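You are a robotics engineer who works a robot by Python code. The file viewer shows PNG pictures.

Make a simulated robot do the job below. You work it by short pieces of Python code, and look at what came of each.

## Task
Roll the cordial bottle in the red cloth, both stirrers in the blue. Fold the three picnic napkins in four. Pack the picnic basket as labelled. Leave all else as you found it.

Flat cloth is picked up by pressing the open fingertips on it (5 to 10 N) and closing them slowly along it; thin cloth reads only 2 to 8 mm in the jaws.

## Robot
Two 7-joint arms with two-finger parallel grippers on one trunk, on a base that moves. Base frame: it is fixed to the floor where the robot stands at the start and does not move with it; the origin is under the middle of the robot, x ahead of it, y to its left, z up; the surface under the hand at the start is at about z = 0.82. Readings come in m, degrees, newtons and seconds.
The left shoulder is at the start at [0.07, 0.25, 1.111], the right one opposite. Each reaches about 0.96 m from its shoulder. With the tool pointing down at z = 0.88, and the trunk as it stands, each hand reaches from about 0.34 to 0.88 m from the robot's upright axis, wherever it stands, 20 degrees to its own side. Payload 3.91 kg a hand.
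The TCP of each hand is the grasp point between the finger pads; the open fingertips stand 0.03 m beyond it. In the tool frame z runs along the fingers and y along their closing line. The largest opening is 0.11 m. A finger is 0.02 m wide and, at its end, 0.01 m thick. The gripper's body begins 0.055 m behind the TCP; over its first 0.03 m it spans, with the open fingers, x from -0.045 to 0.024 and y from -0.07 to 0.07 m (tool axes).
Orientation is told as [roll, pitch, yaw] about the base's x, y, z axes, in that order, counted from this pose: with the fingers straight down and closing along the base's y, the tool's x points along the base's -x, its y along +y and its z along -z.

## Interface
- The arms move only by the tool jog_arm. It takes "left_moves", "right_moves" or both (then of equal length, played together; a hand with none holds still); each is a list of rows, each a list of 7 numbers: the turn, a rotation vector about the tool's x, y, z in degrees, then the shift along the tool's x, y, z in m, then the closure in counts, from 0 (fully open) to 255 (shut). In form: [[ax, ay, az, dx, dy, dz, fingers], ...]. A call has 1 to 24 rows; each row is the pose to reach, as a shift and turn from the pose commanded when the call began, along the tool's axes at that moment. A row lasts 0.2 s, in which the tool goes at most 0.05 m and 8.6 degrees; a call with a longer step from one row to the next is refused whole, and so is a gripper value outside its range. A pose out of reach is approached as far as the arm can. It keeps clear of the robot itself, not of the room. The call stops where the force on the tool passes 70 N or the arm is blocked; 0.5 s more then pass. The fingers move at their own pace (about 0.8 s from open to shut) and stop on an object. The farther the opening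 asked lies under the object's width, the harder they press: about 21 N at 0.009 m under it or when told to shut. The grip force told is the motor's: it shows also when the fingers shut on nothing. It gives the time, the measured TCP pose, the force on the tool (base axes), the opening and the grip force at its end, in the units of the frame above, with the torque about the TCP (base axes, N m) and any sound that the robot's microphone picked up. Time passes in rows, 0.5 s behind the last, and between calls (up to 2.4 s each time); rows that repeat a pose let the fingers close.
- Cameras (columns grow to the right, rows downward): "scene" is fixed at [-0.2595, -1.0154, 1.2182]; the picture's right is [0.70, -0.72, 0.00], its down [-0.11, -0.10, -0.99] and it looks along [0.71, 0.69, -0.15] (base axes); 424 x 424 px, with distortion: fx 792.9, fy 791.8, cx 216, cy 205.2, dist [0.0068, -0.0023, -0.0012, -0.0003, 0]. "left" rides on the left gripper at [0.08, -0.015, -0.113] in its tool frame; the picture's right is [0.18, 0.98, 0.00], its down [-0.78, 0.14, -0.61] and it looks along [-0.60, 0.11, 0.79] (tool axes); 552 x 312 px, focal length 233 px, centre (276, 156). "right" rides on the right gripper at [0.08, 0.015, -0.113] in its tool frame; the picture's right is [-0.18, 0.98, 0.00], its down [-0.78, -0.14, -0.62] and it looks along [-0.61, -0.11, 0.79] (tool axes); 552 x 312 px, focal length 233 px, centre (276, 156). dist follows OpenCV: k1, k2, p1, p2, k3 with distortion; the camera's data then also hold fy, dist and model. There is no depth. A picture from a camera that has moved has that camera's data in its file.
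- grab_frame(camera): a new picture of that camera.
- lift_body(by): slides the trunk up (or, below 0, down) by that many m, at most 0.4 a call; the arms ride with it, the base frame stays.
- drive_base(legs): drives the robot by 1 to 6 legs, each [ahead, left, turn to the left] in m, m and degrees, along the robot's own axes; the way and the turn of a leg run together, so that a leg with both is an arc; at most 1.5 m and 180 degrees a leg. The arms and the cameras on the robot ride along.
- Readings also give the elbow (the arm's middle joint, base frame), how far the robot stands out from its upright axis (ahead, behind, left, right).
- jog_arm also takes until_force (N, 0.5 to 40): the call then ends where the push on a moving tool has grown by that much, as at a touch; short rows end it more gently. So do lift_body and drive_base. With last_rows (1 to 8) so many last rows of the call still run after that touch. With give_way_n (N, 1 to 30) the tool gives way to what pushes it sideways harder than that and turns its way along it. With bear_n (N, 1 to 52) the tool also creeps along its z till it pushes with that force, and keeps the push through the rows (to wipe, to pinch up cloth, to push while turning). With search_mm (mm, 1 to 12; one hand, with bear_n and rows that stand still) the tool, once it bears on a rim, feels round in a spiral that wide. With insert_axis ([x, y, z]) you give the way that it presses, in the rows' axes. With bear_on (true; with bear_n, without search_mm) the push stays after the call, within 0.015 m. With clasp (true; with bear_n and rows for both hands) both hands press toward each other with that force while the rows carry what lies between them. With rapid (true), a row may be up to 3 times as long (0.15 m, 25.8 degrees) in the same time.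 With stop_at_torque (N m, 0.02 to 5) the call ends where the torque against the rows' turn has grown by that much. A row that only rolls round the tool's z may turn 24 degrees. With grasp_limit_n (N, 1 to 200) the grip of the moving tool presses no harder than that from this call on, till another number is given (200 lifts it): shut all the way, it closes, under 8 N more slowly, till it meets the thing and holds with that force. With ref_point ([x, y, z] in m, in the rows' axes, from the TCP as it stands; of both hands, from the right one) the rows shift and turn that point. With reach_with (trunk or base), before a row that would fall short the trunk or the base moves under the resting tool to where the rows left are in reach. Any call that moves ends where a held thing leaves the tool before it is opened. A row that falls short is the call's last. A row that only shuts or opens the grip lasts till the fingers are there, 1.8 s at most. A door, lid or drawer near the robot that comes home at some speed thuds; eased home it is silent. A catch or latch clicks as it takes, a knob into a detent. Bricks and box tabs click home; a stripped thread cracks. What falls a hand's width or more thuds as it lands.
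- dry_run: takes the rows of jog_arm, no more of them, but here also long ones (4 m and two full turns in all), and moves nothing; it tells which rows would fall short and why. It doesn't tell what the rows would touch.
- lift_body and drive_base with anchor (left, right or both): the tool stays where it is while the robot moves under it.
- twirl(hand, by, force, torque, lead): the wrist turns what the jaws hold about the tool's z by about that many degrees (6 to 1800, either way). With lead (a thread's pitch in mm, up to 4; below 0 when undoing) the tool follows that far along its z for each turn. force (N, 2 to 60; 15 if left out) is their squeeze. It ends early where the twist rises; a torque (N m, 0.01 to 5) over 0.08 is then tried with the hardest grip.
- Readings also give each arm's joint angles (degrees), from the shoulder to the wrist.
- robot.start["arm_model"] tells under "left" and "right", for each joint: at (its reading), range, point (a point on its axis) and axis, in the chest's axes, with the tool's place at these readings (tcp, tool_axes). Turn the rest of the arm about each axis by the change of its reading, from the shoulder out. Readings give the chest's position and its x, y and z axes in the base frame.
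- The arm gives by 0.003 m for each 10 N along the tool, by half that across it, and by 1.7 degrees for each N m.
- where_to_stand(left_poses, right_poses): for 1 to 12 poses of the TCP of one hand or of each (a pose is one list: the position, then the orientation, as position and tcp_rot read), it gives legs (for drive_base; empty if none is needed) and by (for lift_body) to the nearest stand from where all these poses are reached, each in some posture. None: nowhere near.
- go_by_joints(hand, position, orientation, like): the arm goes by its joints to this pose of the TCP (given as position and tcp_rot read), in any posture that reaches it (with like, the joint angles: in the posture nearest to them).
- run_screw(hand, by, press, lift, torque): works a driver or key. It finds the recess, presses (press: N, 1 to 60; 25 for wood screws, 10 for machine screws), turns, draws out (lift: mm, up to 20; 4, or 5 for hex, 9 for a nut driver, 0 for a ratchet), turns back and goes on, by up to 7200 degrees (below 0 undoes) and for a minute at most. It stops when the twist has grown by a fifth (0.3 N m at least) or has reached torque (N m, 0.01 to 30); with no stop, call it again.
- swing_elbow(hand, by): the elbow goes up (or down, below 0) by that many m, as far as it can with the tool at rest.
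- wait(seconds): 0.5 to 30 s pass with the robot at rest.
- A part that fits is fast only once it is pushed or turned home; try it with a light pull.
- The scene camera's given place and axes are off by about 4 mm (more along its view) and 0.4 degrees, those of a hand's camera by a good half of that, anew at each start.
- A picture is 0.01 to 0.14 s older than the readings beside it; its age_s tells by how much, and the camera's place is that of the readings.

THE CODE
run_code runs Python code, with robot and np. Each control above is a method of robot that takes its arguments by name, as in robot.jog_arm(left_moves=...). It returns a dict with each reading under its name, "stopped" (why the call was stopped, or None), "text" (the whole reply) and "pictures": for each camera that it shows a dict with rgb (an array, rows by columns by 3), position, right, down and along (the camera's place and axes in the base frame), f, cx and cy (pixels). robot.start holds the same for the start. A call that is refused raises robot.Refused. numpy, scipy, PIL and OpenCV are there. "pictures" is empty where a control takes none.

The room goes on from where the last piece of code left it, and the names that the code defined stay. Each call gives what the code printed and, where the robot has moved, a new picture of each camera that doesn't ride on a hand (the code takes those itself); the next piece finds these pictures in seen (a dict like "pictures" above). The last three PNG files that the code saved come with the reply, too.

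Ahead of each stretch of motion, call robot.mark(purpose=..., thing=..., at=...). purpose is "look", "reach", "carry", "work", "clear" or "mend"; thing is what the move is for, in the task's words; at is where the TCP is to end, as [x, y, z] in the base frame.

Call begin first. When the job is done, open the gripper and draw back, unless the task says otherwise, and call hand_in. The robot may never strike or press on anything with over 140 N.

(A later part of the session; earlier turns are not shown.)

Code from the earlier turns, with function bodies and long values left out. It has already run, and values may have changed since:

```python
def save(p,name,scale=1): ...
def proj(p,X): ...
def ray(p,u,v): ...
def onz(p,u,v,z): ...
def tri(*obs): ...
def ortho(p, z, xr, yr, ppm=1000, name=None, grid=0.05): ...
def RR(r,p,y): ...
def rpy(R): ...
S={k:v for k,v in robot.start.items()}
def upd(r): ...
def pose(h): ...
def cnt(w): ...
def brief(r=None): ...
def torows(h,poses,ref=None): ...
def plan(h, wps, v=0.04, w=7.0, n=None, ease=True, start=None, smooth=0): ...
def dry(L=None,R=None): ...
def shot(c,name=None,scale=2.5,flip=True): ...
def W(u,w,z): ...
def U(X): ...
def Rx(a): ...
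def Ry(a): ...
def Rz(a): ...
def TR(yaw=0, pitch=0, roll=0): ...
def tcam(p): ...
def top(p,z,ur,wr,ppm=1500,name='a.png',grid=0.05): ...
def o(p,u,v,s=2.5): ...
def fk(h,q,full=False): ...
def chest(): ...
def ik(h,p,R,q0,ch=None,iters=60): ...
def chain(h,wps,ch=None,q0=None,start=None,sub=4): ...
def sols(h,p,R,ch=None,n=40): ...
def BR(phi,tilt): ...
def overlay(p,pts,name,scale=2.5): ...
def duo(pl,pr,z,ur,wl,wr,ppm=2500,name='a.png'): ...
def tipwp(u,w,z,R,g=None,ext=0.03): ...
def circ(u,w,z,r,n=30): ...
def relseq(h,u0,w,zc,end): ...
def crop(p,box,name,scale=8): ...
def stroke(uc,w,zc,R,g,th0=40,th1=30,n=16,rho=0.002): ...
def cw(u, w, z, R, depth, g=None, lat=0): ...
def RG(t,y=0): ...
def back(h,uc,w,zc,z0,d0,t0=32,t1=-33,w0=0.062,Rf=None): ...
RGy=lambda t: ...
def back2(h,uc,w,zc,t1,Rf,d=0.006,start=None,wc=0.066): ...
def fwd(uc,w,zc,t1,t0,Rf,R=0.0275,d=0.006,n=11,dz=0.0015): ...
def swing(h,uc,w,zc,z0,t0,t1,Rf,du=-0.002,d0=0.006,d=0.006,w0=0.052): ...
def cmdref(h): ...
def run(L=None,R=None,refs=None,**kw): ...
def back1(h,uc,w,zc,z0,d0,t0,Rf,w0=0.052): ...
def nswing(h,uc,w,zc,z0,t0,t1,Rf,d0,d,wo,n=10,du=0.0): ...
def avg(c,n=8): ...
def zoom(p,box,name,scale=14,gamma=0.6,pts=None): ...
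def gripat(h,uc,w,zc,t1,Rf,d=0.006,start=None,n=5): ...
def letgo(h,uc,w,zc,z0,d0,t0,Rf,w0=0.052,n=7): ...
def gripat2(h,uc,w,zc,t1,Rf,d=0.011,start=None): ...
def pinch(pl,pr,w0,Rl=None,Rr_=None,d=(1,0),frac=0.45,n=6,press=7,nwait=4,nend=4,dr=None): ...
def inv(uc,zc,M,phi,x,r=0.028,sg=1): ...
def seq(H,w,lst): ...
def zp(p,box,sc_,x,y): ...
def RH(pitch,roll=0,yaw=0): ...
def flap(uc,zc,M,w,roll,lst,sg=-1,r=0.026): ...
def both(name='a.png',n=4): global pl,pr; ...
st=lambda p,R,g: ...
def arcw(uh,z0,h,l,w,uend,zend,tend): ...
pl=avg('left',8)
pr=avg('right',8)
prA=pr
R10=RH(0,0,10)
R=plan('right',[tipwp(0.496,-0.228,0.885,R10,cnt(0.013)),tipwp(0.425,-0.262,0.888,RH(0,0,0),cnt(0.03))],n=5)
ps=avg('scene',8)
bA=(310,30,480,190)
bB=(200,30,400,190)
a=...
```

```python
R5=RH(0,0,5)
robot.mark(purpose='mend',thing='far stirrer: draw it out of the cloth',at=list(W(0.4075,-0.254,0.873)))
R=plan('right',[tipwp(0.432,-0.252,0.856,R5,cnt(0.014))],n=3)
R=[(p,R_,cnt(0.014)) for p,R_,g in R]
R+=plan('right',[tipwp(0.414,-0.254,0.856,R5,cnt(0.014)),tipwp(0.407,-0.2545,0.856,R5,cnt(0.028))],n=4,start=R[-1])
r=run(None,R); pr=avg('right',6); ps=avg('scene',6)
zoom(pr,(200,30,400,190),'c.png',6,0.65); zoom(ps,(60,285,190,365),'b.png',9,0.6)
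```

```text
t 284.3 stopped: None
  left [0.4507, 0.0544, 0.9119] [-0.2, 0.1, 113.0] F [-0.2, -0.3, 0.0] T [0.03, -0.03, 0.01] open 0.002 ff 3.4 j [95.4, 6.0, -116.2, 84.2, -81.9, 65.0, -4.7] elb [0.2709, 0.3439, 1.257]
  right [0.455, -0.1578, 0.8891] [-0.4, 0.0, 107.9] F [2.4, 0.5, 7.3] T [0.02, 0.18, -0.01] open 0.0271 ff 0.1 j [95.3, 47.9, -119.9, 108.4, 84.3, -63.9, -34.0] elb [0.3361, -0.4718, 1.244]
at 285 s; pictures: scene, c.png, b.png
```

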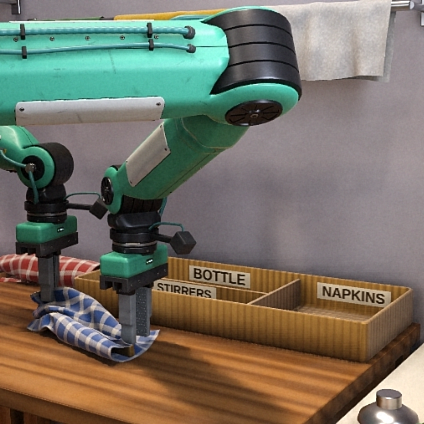

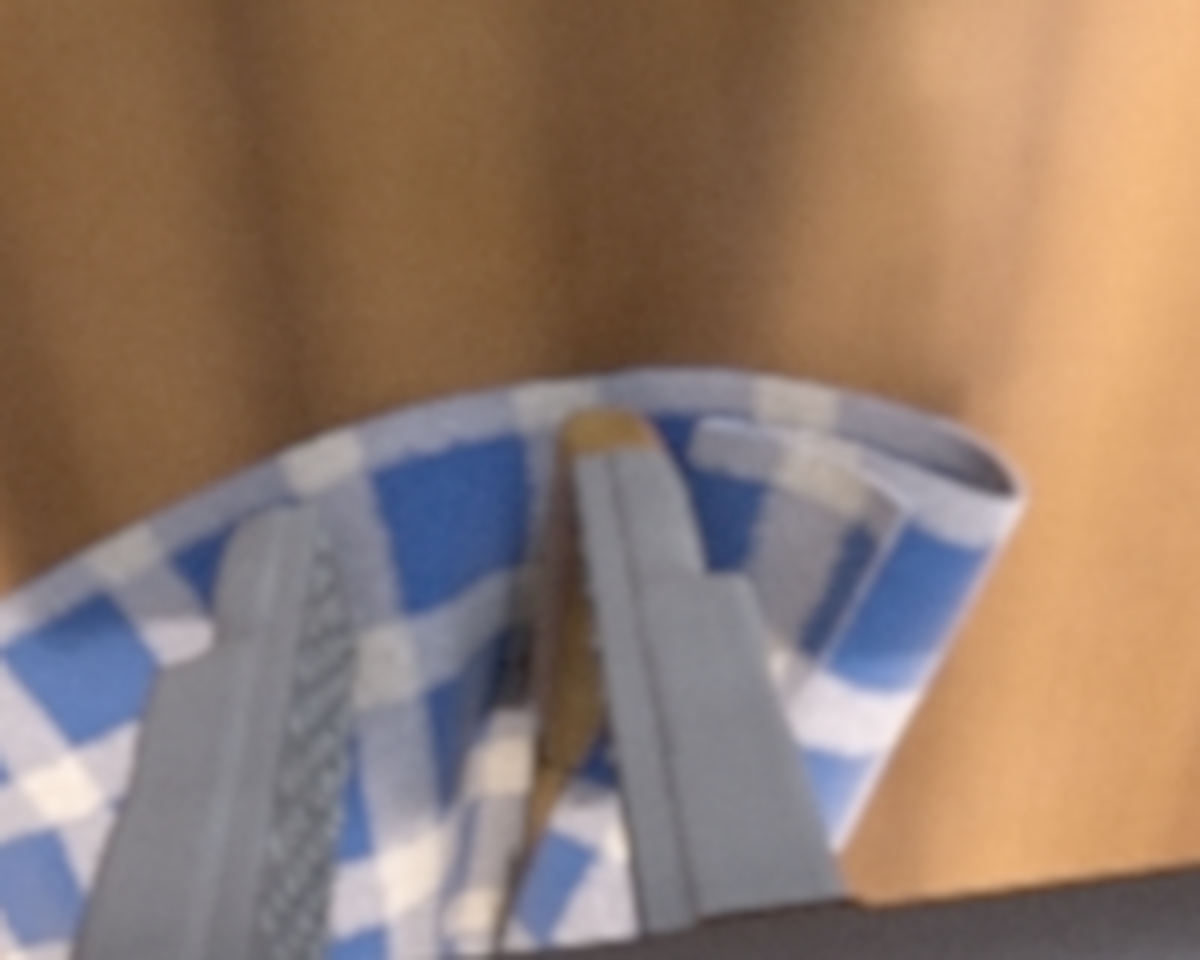

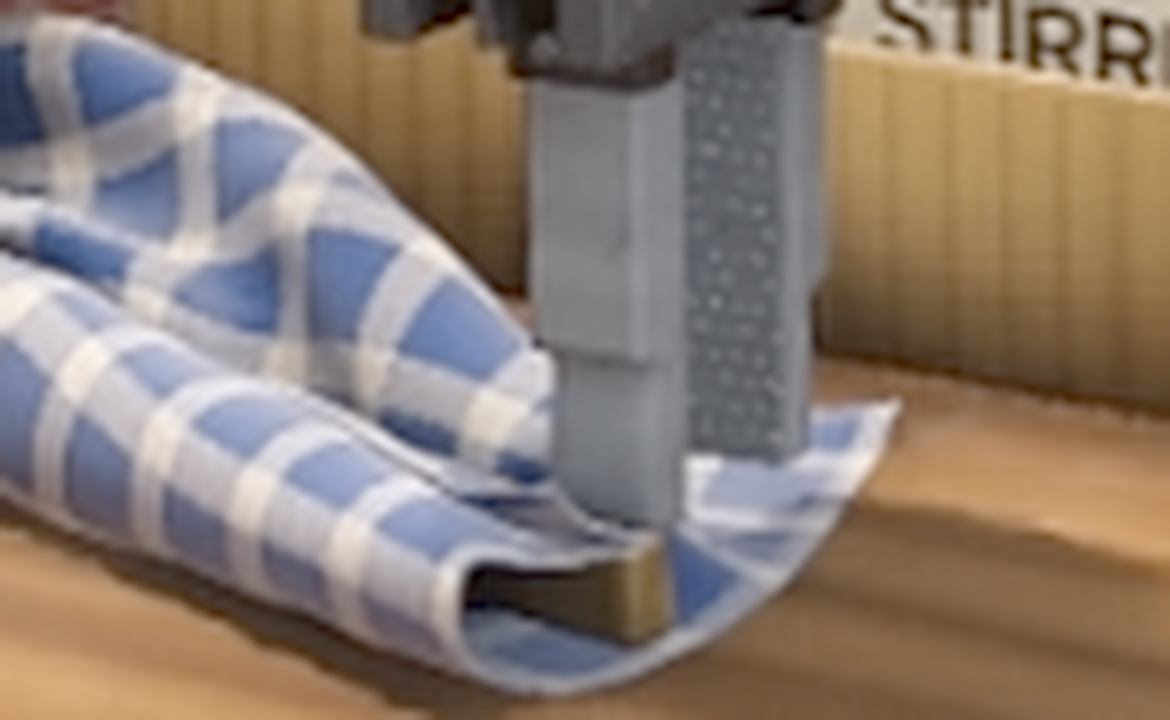

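```python
print(U(pose('right')[0]))
for nm,a in [('head front end top',(575,440)),('head rear end top',(655,440)),('head front base',(540,760)),('crease',(690,450))]:
    o_,d_=ray(*zp(pr,(200,30,400,190),6,*a)); t=(0.859-o_[2])/d_[2]; print(nm,U(o_+t*d_))
R2=RH(0,0,0)
R=plan('right',[tipwp(0.407,-0.2545,0.865,R5,cnt(0.027)),tipwp(0.392,-0.254,0.866,R2,cnt(0.022))],n=4)
r=run(None,R); pr=avg('right',6); ps=avg('scene',6)
zoom(pr,(200,30,400,190),'c.png',6,0.65); zoom(ps,(60,285,190,365),'b.png',9,0.6)
```

```text
[ 0.4092 -0.254   0.8891]
head front end top [ 0.3956 -0.2668  0.859 ]
head rear end top [ 0.3869 -0.266   0.859 ]
head front base [ 0.4018 -0.2225  0.859 ]
crease [ 0.3831 -0.2645  0.859 ]
t 287.5 stopped: None
  left [0.451, 0.0542, 0.912] [-0.2, 0.1, 113.0] F [0.1, -0.2, -0.4] T [0.04, 0.02, 0.0] open 0.002 ff 3.2 j [95.4, 6.1, -116.1, 84.3, -81.9, 65.0, -4.6] elb [0.2709, 0.3439, 1.257]
  right [0.4368, -0.1621, 0.8947] [0.1, 0.0, 102.5] F [0.7, -0.4, 0.0] T [0.07, 0.11, 0.01] open 0.0215 ff 0.1 j [95.7, 49.5, -119.8, 111.8, 83.5, -65.1, -26.8] elb [0.33, -0.481, 1.2451]
at 288 s; pictures: scene, c.png, b.png
```

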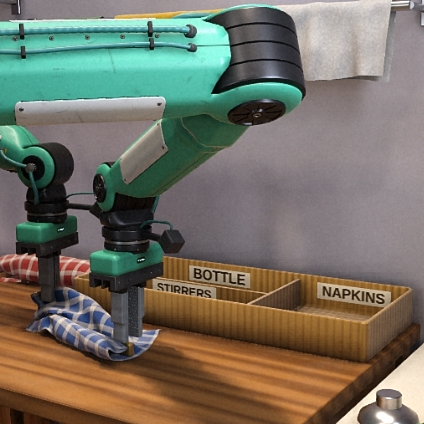

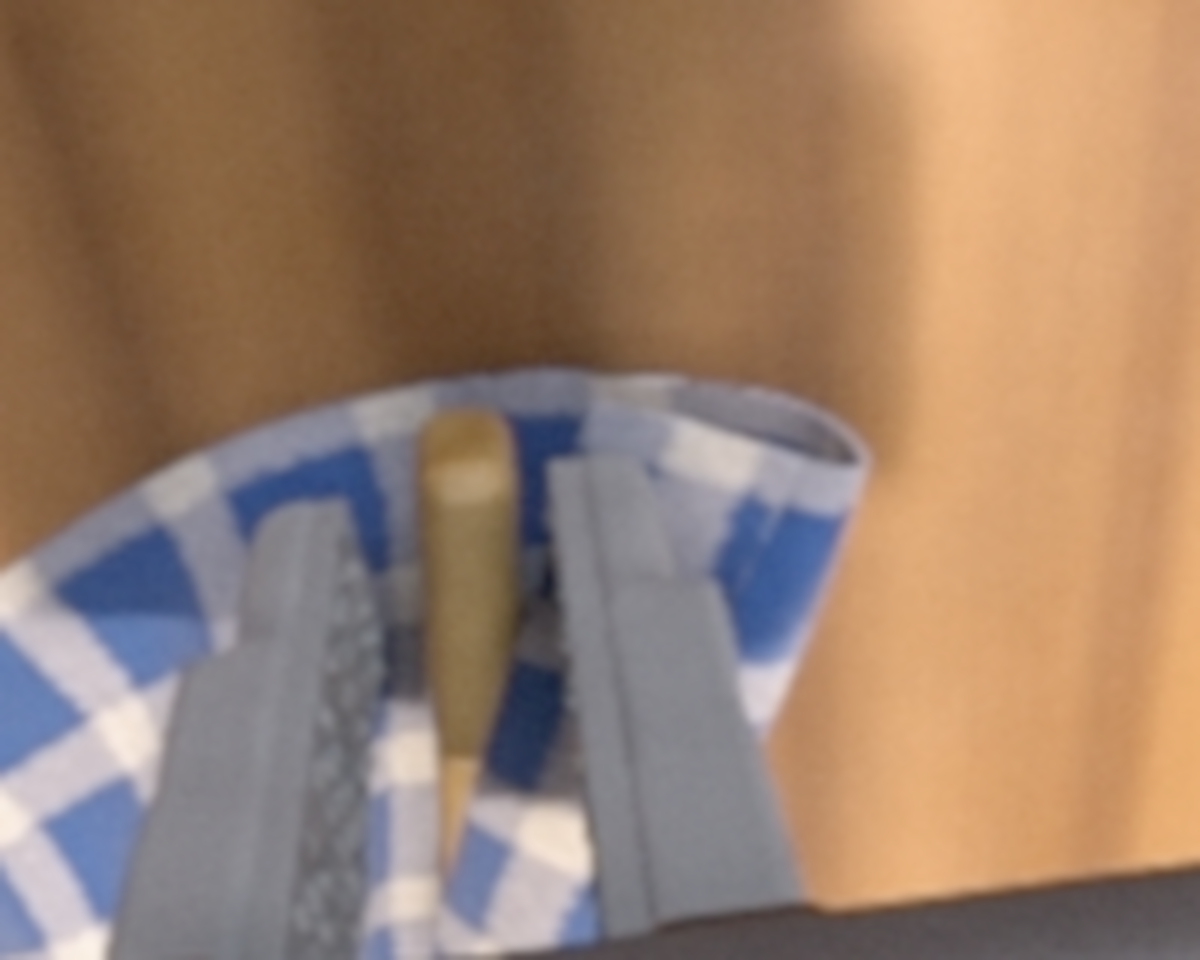

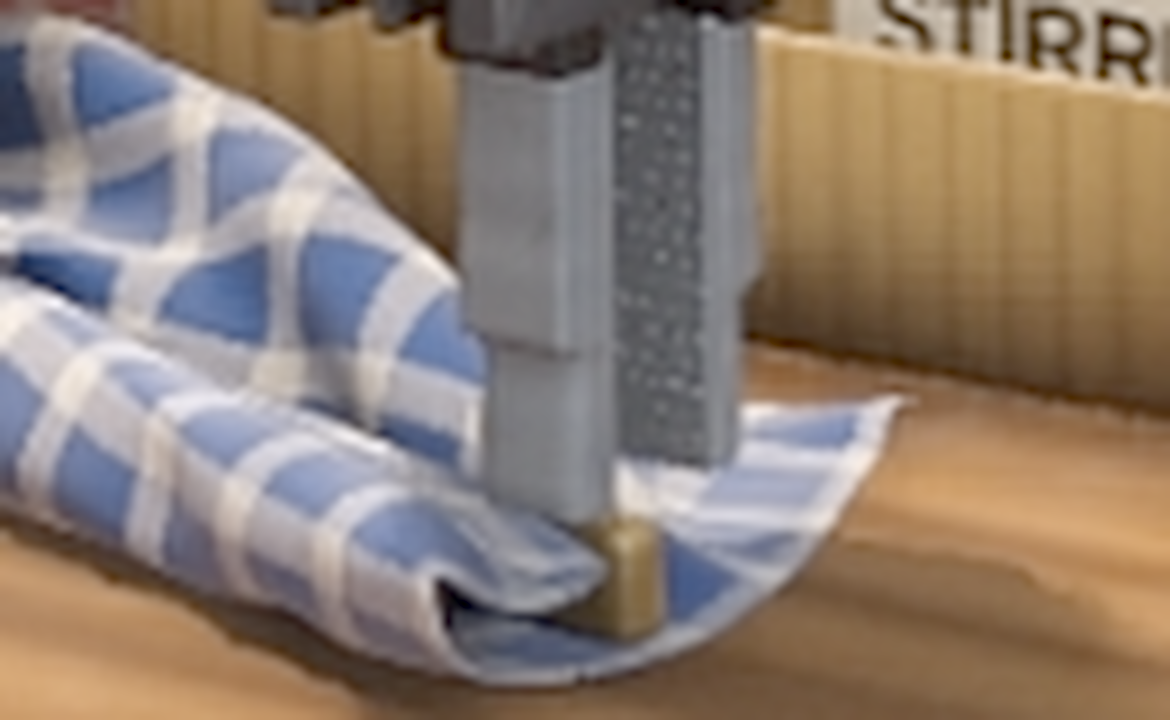

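```python
R2=RH(0,0,1)
g=tipwp(0.3915,-0.255,0.8495,R2,cnt(0.0215))
R=plan('right',[g],n=3)+[(g[0],R2,255)]
r=run(None,R,quiet=True); print(S['right_opening'],S['right_contact_force'],S['right_torque'])
R=plan('right',[tipwp(0.393,-0.325,0.853,R2,255)],n=6)
r=run(None,R); both(n=6); ps=avg('scene',6); zoom(ps,(10,285,220,375),'b.png',6,0.6)
```

```text
0.0112 [0.4, -0.4, 0.2] [0.08, 0.06, 0.02]
t 294.0 stopped: None
  left [0.4511, 0.0546, 0.9117] [-0.2, 0.1, 113.0] F [0.0, 0.1, -0.4] T [-0.03, 0.0, -0.01] open 0.002 ff 2.9 j [94.9, 6.0, -116.4, 84.0, -82.2, 64.7, -4.7] elb [0.2711, 0.3428, 1.2591]
  right [0.4555, -0.2304, 0.8827] [0.0, 0.0, 103.8] F [0.5, -0.4, -0.1] T [0.04, 0.06, -0.01] open 0.0109 ff 21.2 j [94.7, 57.2, -121.0, 109.2, 82.9, -63.6, -37.9] elb [0.2971, -0.5231, 1.2419]
at 294 s; pictures: scene, a.png, b.png
```

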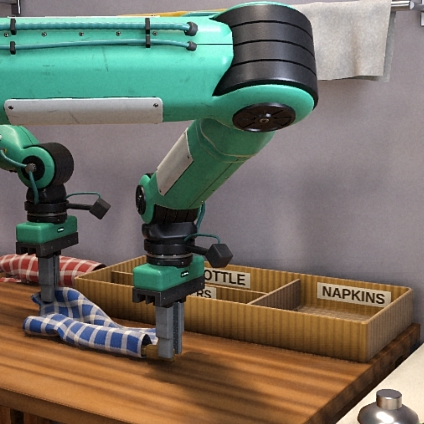

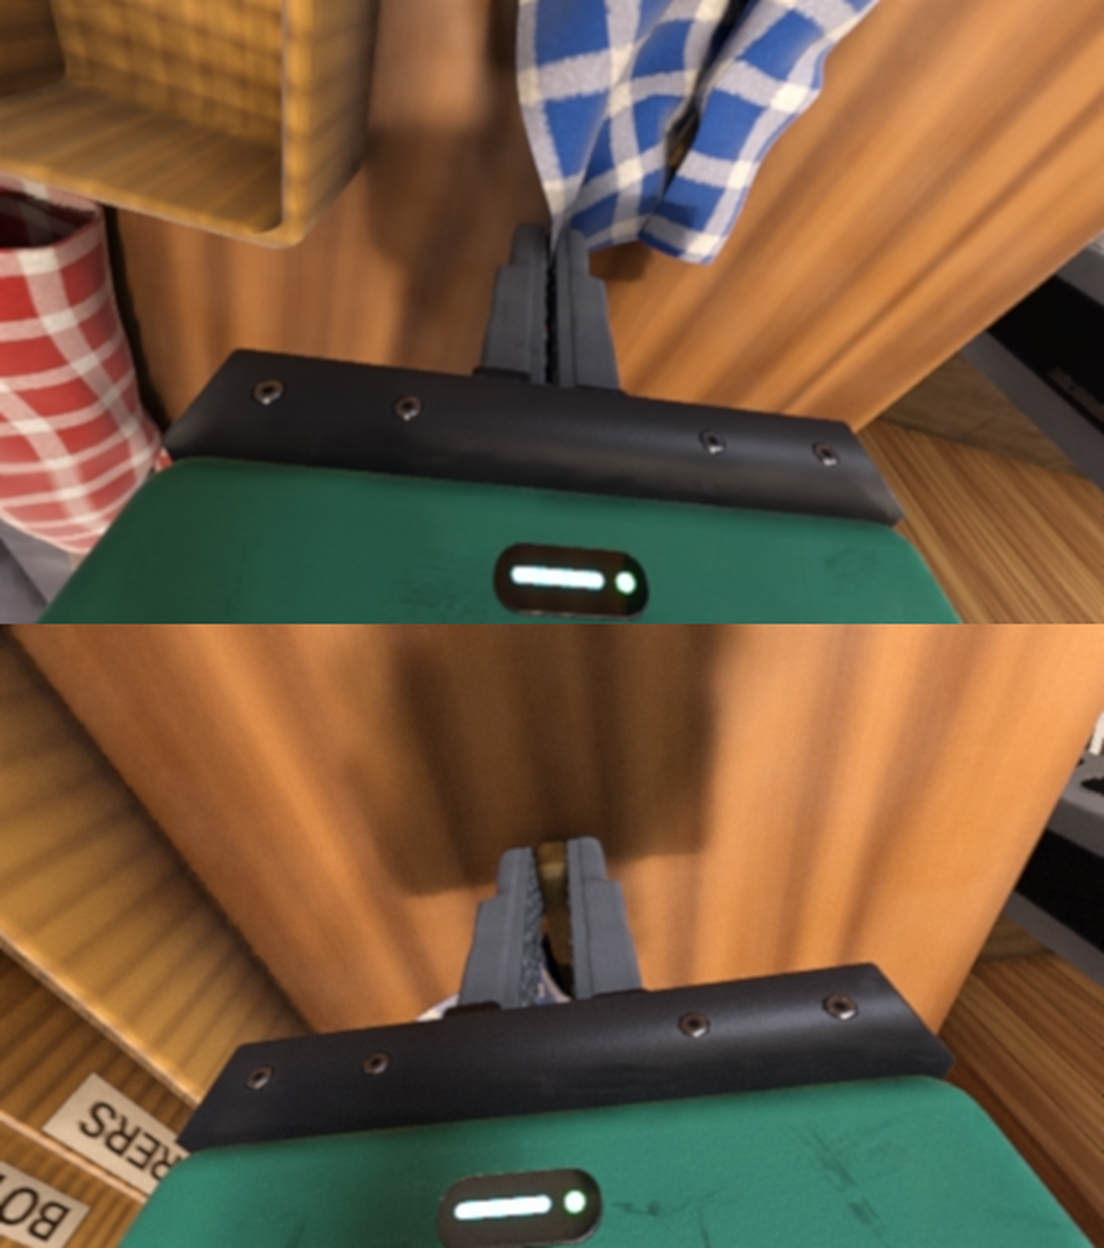

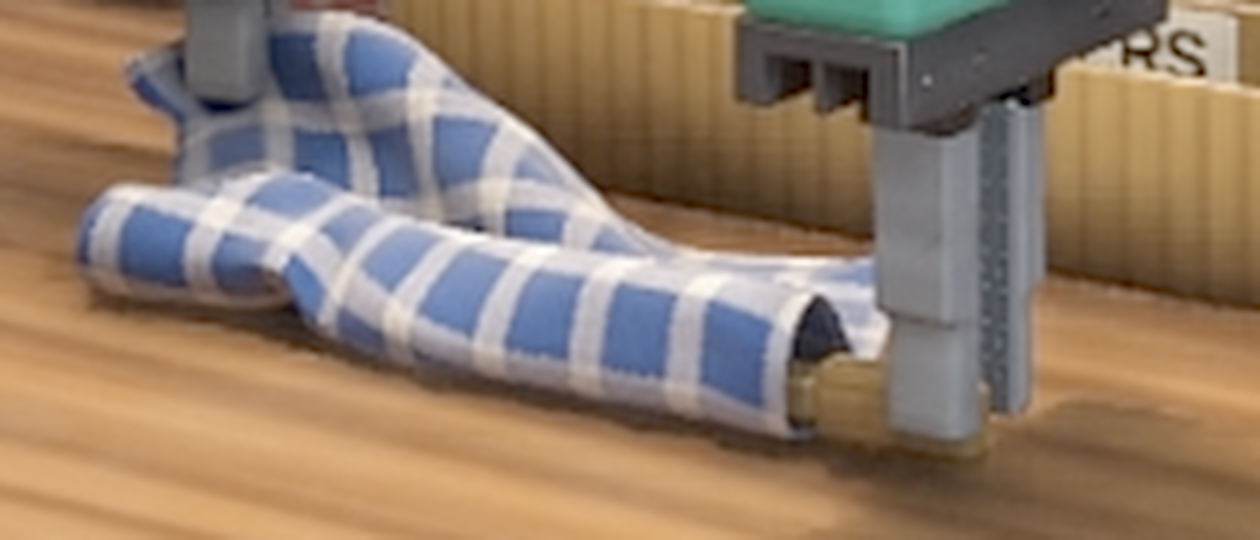

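```python
pl=avg('left',8); ps=avg('scene',10)
zoom(pl,(250,0,440,160),'a.png',6,0.55); zoom(ps,(15,285,105,350),'b.png',13,0.6)
top(pl,0.855,(0.34,0.50),(-0.16,-0.01),6000,'c.png',0.01)
```

```text
at 294 s; pictures: a.png, b.png, c.png
```

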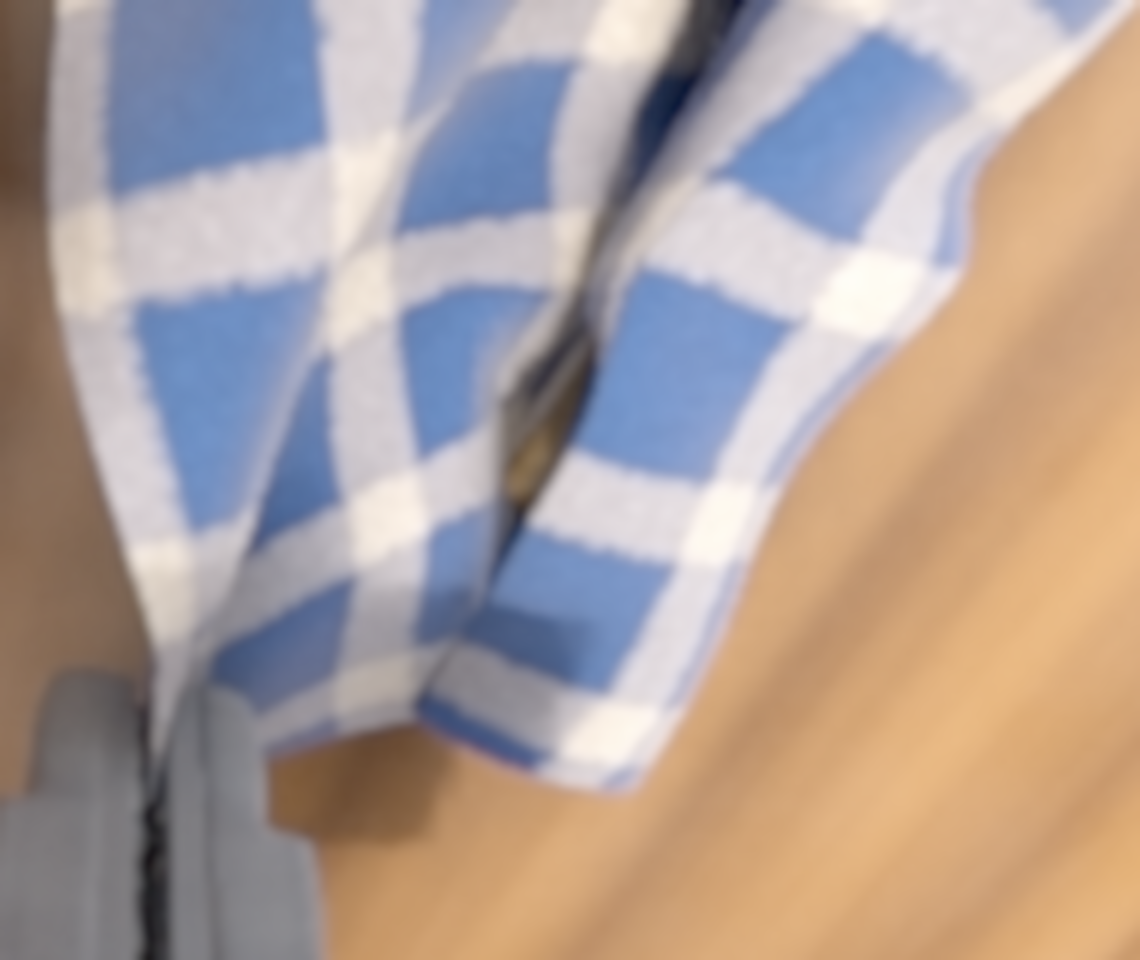

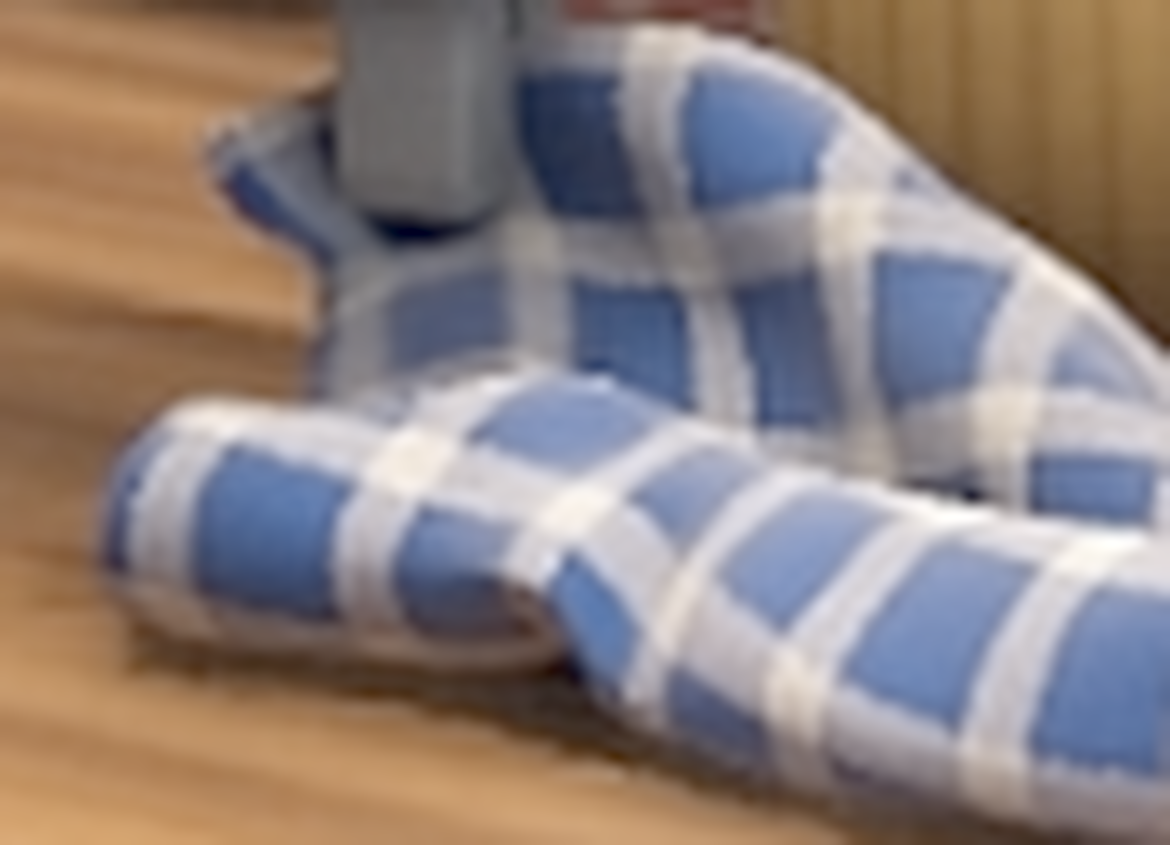

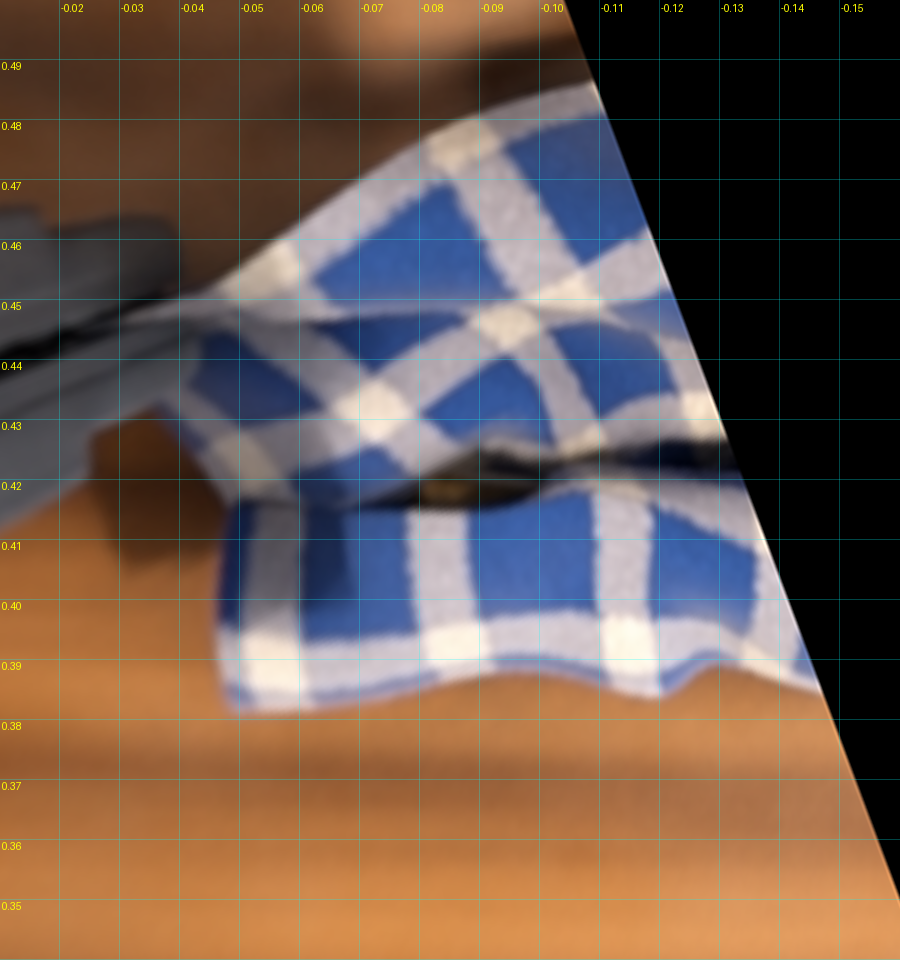

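```python
robot.mark(purpose='mend',thing='far stirrer: set it beside the cloth',at=list(W(0.40,-0.50,0.88)))
R=plan('right',[tipwp(0.396,-0.44,0.854,R2,255),tipwp(0.40,-0.495,0.853,R2,255),tipwp(0.40,-0.50,0.8495,R2,255)],n=9)
d=dry(None,R)
if 'every row' in d['text']:
    r=run(None,R); both(n=4); ps=avg('scene',6); zoom(ps,(10,285,310,410),'b.png',4,0.7)
```

```text
every row is in reach
t 296.2 stopped: None
  left [0.4508, 0.0542, 0.9121] [-0.2, 0.1, 112.9] F [0.1, 0.0, -0.2] T [-0.01, 0.01, 0.01] open 0.002 ff 3.4 j [95.2, 6.1, -116.3, 84.2, -82.0, 64.9, -4.7] elb [0.271, 0.344, 1.258]
  right [0.5003, -0.3994, 0.8789] [0.2, 0.0, 103.9] F [0.2, -0.4, 1.0] T [0.04, 0.09, 0.02] open 0.0109 ff 21.4 j [97.7, 71.0, -123.9, 96.9, 89.1, -63.4, -65.5] elb [0.2251, -0.5871, 1.2389]
at 296 s; pictures: scene, a.png, b.png
```

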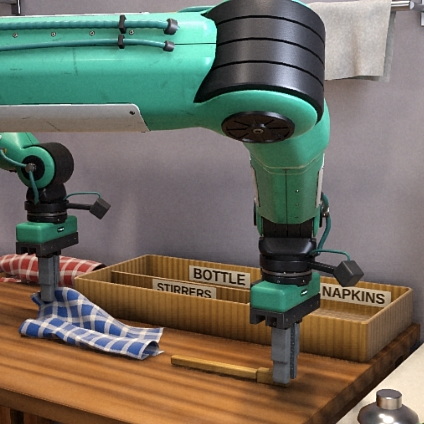

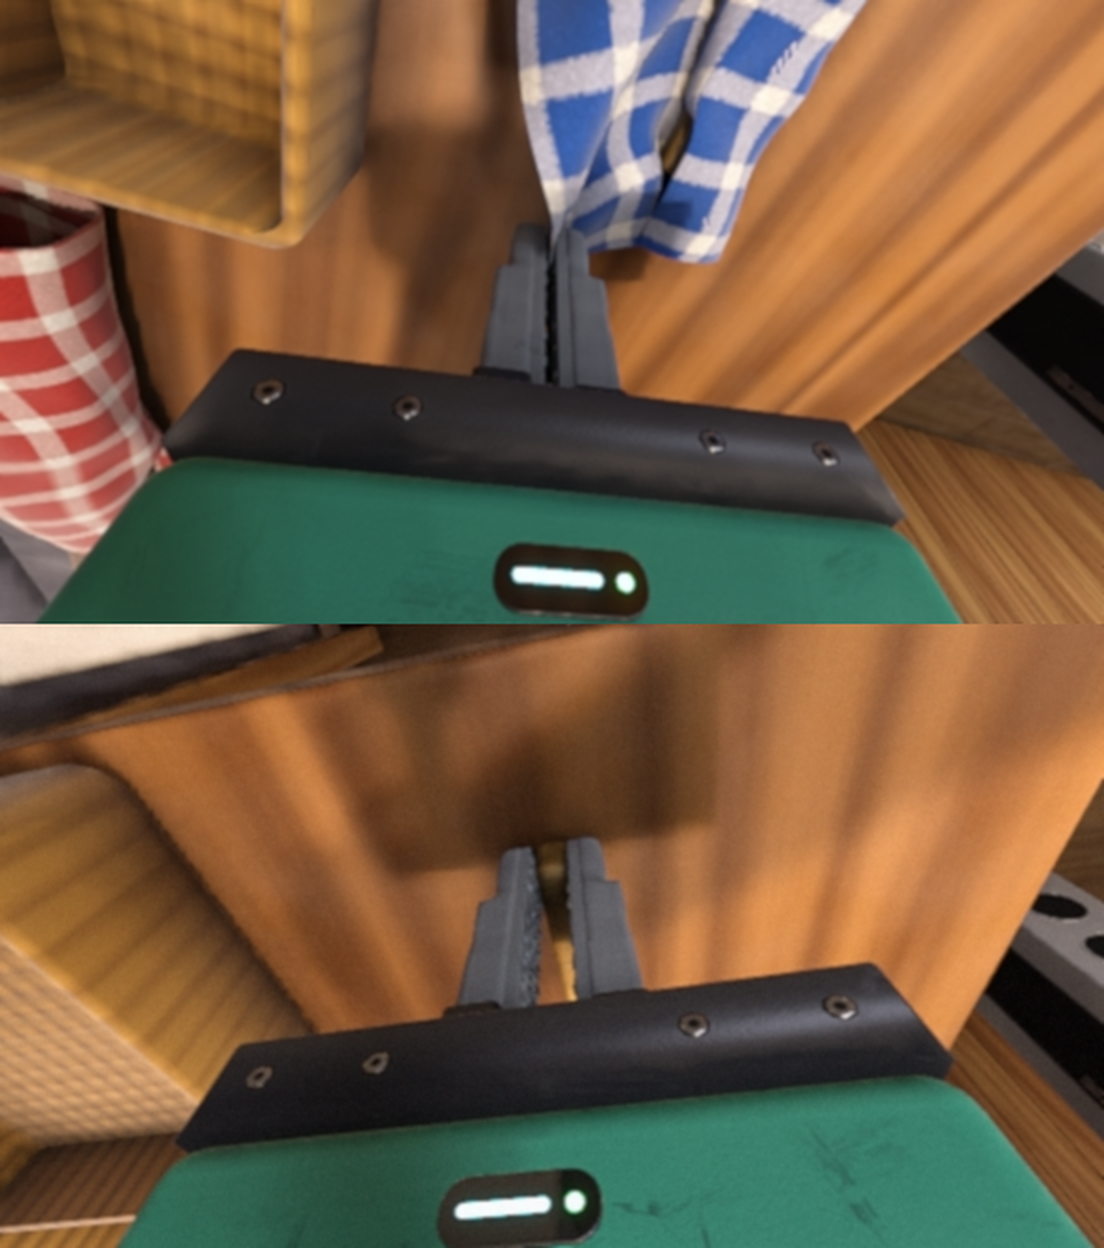

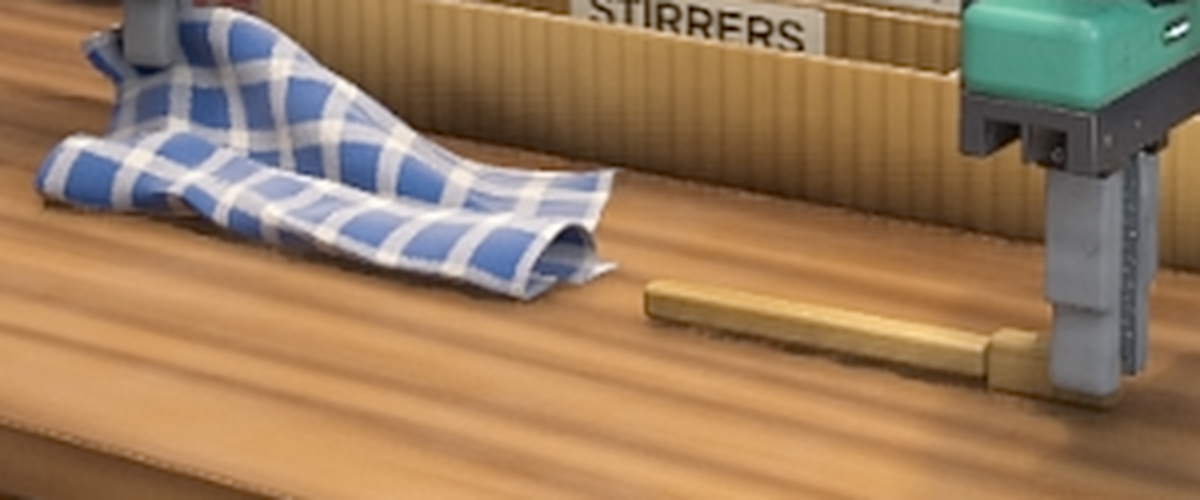

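```python
robot.mark(purpose='mend',thing='blue cloth outer corner',at=list(W(0.485,-0.235,0.915)))
p,Rc=pose('right')
R=[(p+[0,0,0.0005],Rc,cnt(0.028))]*2
R+=plan('right',[tipwp(0.405,-0.495,0.885,R2,cnt(0.03)),tipwp(0.44,-0.33,0.895,RH(0,0,5),cnt(0.034)),tipwp(0.455,-0.275,0.892,R10,cnt(0.034))],n=9,start=R[-1])
r=run(None,R); prA=avg('right',6)
R=plan('right',[tipwp(0.483,-0.236,0.885,R10,cnt(0.034))],n=3)
r=run(None,R); both(n=6)
zoom(prA,(150,60,400,200),'b.png',5,0.65); zoom(pr,(200,30,450,190),'c.png',5,0.65)
```

```text
t 299.1 stopped: None
  left [0.4509, 0.0542, 0.9118] [-0.2, 0.1, 112.9] F [0.1, -0.1, 0.2] T [0.01, 0.0, 0.0] open 0.002 ff 3.5 j [95.1, 6.0, -116.3, 84.2, -82.1, 64.8, -4.6] elb [0.271, 0.3429, 1.258]
  right [0.505, -0.1684, 0.9231] [0.0, -0.3, 112.4] F [0.3, 0.0, 0.2] T [0.01, 0.04, 0.0] open 0.034 ff 0.1 j [97.1, 47.7, -117.3, 101.0, 90.6, -67.2, -47.6] elb [0.3372, -0.4701, 1.2579]
t 300.2 stopped: None
  left [0.4511, 0.0543, 0.9117] [-0.2, 0.1, 112.9] F [-0.1, -0.1, -0.3] T [0.01, -0.01, 0.0] open 0.002 ff 2.7 j [95.1, 5.9, -116.3, 84.2, -82.1, 64.8, -4.6] elb [0.271, 0.3429, 1.258]
  right [0.5227, -0.1235, 0.915] [-0.1, 0.1, 112.9] F [0.7, -0.7, 0.3] T [0.1, 0.11, 0.0] open 0.034 ff 0.0 j [95.7, 40.6, -116.8, 95.4, 92.0, -66.5, -46.6] elb [0.3609, -0.4269, 1.2541]
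at 300 s; pictures: scene, a.png, b.png, c.png
```

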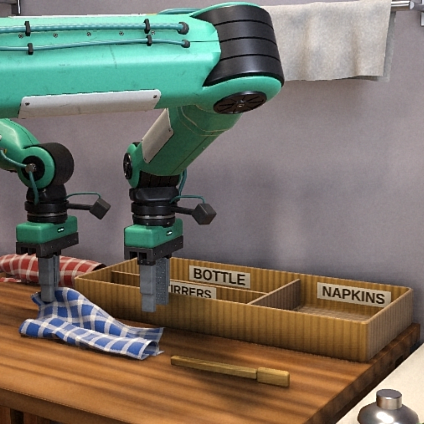

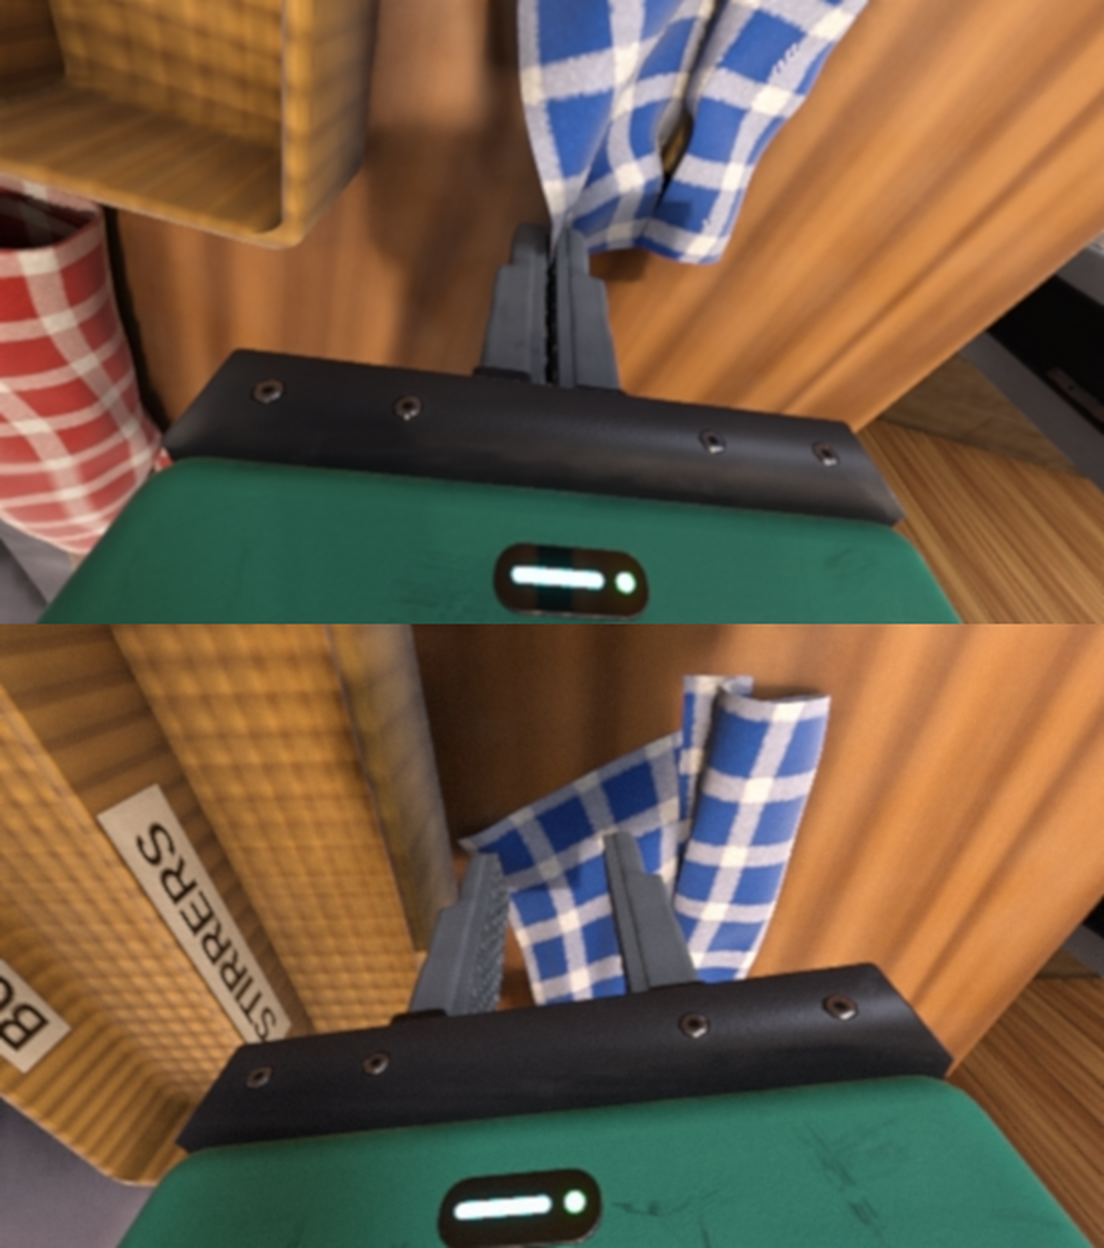

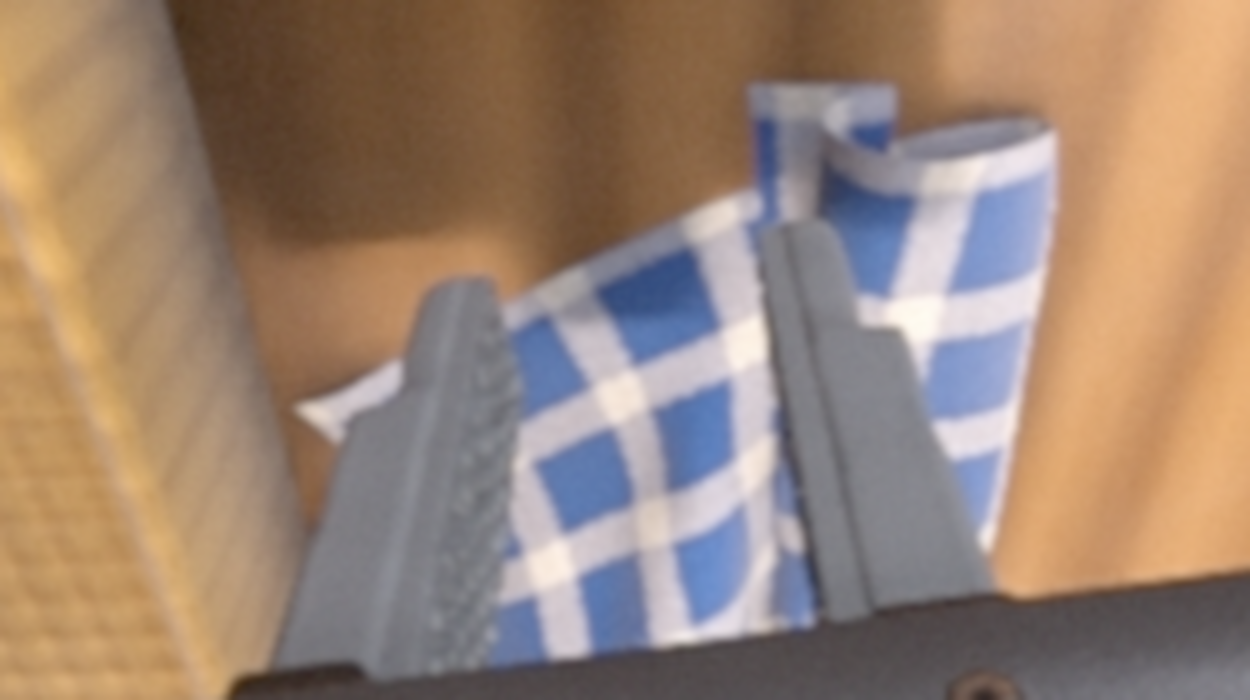

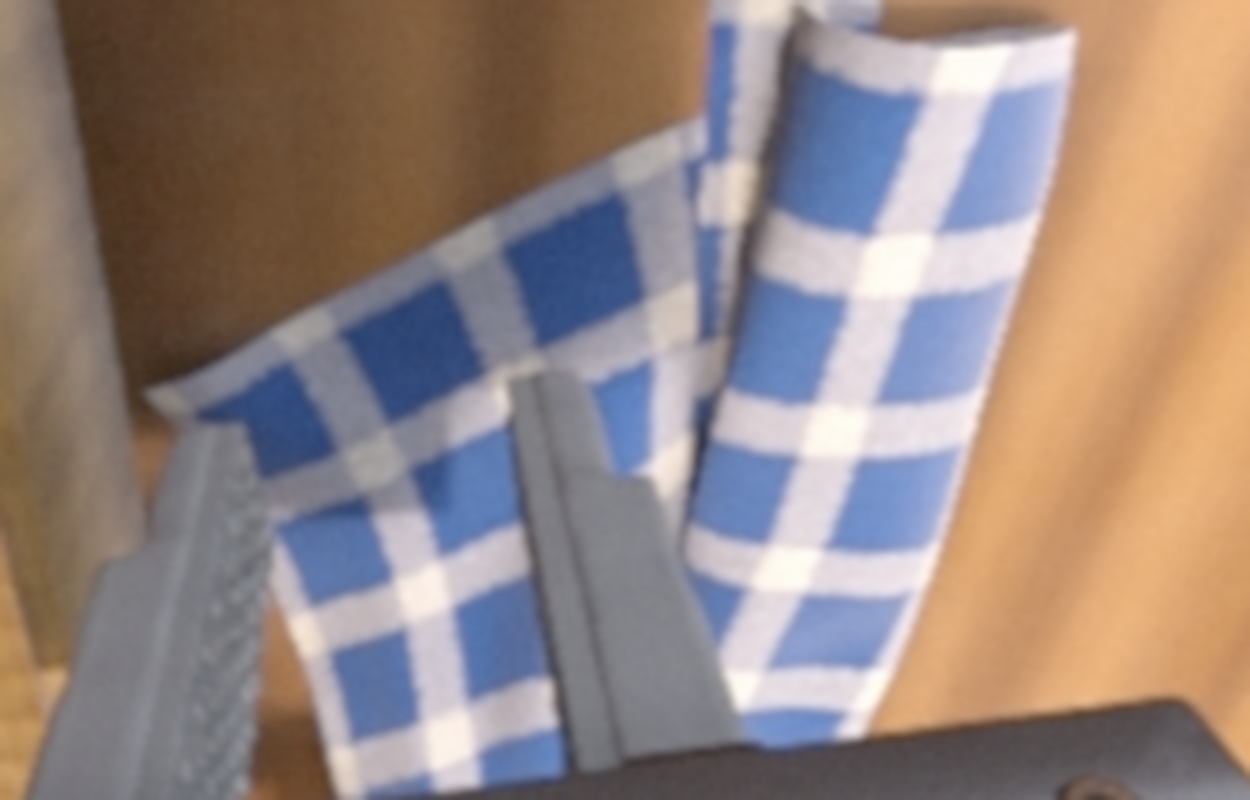

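```python
bA=(150,60,400,200); bB=(200,30,450,190)
for nm,a,b in [('corner',(293,405),(145,392)),('s3',(555,290),(465,245)),('s4',(712,220),(645,160)),('inner corner',(750,88),(712,-30))]:
    X,e=tri(zp(prA,bA,5,*a),zp(pr,bB,5,*b)); print(nm,U(X),np.round(e,4))
top(pr,0.841,(0.34,0.56),(-0.31,-0.13),4500,'c.png',0.02)
```

```text
corner [ 0.5249 -0.224   0.8405] [0.0001 0.0001]
s3 [ 0.4702 -0.2512  0.8437] [0.0003 0.0003]
s4 [ 0.4414 -0.2619  0.8366] [0.0002 0.0002]
inner corner [ 0.4367 -0.289   0.8436] [0.0006 0.0006]
at 300 s; pictures: c.png
```

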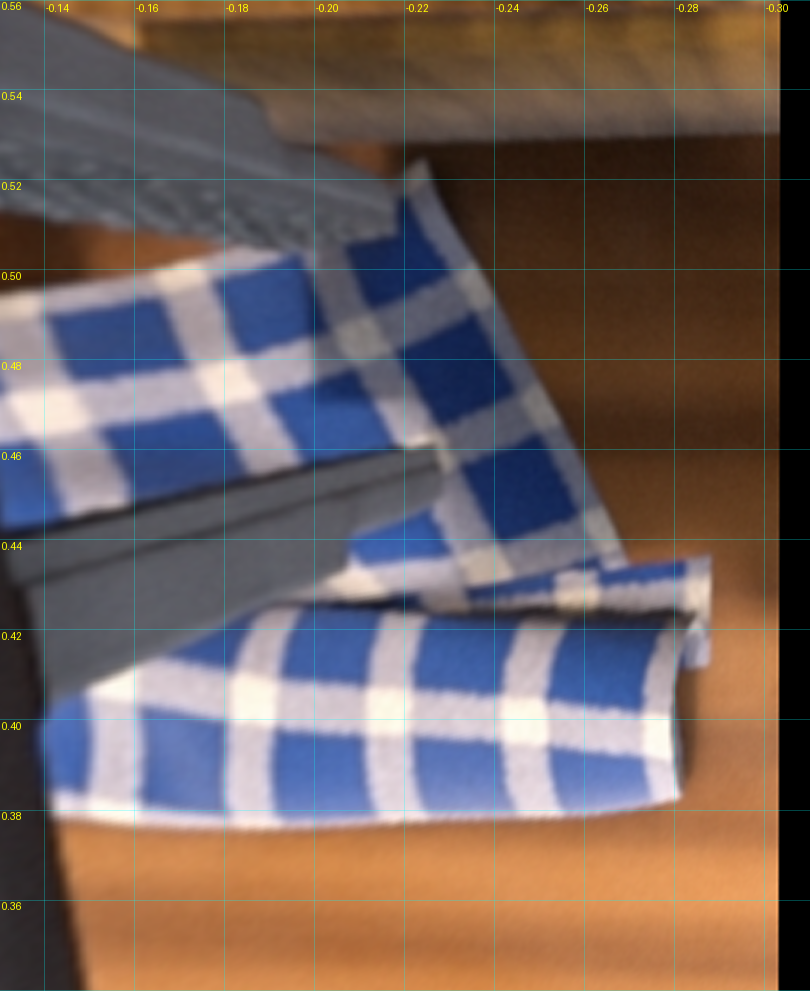

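```python
R14=RH(0,0,14); b=(0.486,-0.218)
robot.mark(purpose='mend',thing='blue cloth outer corner',at=list(W(0.471,-0.222,0.87)))
R=plan('right',[(W(*b,0.871),R14,cnt(0.034))],n=4)
r=run(None,R,quiet=True)
r=pinch(None,(*b,0.8698),0.034,Rr_=R14,d=(-0.97,-0.24),nwait=3)
robot.mark(purpose='mend',thing='blue cloth: lift it to free the folds',at=list(W(0.43,-0.055,0.99)))
L=plan('left',[tipwp(0.45,-0.05,0.90,RH(0,0,8),255),tipwp(0.43,-0.06,0.955,RH(0,0,2),255)],n=7)
R=plan('right',[tipwp(0.462,-0.229,0.875,RH(0,0,10),255),tipwp(0.435,-0.245,0.945,RH(0,0,2),255)],n=7)
r=run(L,R); both(n=4); ps=avg('scene',6); zoom(ps,(0,250,190,380),'b.png',7,0.7)
```

```text
t 304.1 stopped: None
  left [0.4508, 0.0544, 0.9119] [-0.2, 0.1, 112.9] F [-0.2, -0.2, -0.5] T [0.01, -0.04, -0.01] open 0.002 ff 3.4 j [95.1, 5.9, -116.3, 84.1, -82.1, 64.8, -4.6] elb [0.2708, 0.3431, 1.2581]
  right [0.5091, -0.1114, 0.8688] [-0.4, -0.1, 117.0] F [2.1, 0.7, 6.6] T [0.06, 0.03, 0.01] open 0.0023 ff 4.9 j [91.4, 38.5, -118.0, 94.7, 88.4, -62.5, -47.7] elb [0.3681, -0.413, 1.2301]
t 306.1 stopped: None
  left [0.4333, 0.0359, 0.9856] [0.1, -0.1, 104.6] F [0.0, 0.2, -0.1] T [-0.03, -0.02, -0.01] open 0.002 ff 3.6 j [100.9, 6.6, -111.6, 89.0, -78.3, 70.3, -9.9] elb [0.2651, 0.3461, 1.3]
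  right [0.4784, -0.1447, 0.9737] [0.3, -0.2, 104.7] F [0.9, -0.2, 0.0] T [0.05, 0.13, 0.01] open 0.0023 ff 4.5 j [101.9, 47.3, -115.5, 106.7, 93.3, -71.7, -34.8] elb [0.3351, -0.4679, 1.2811]
at 306 s; pictures: scene, a.png, b.png
```

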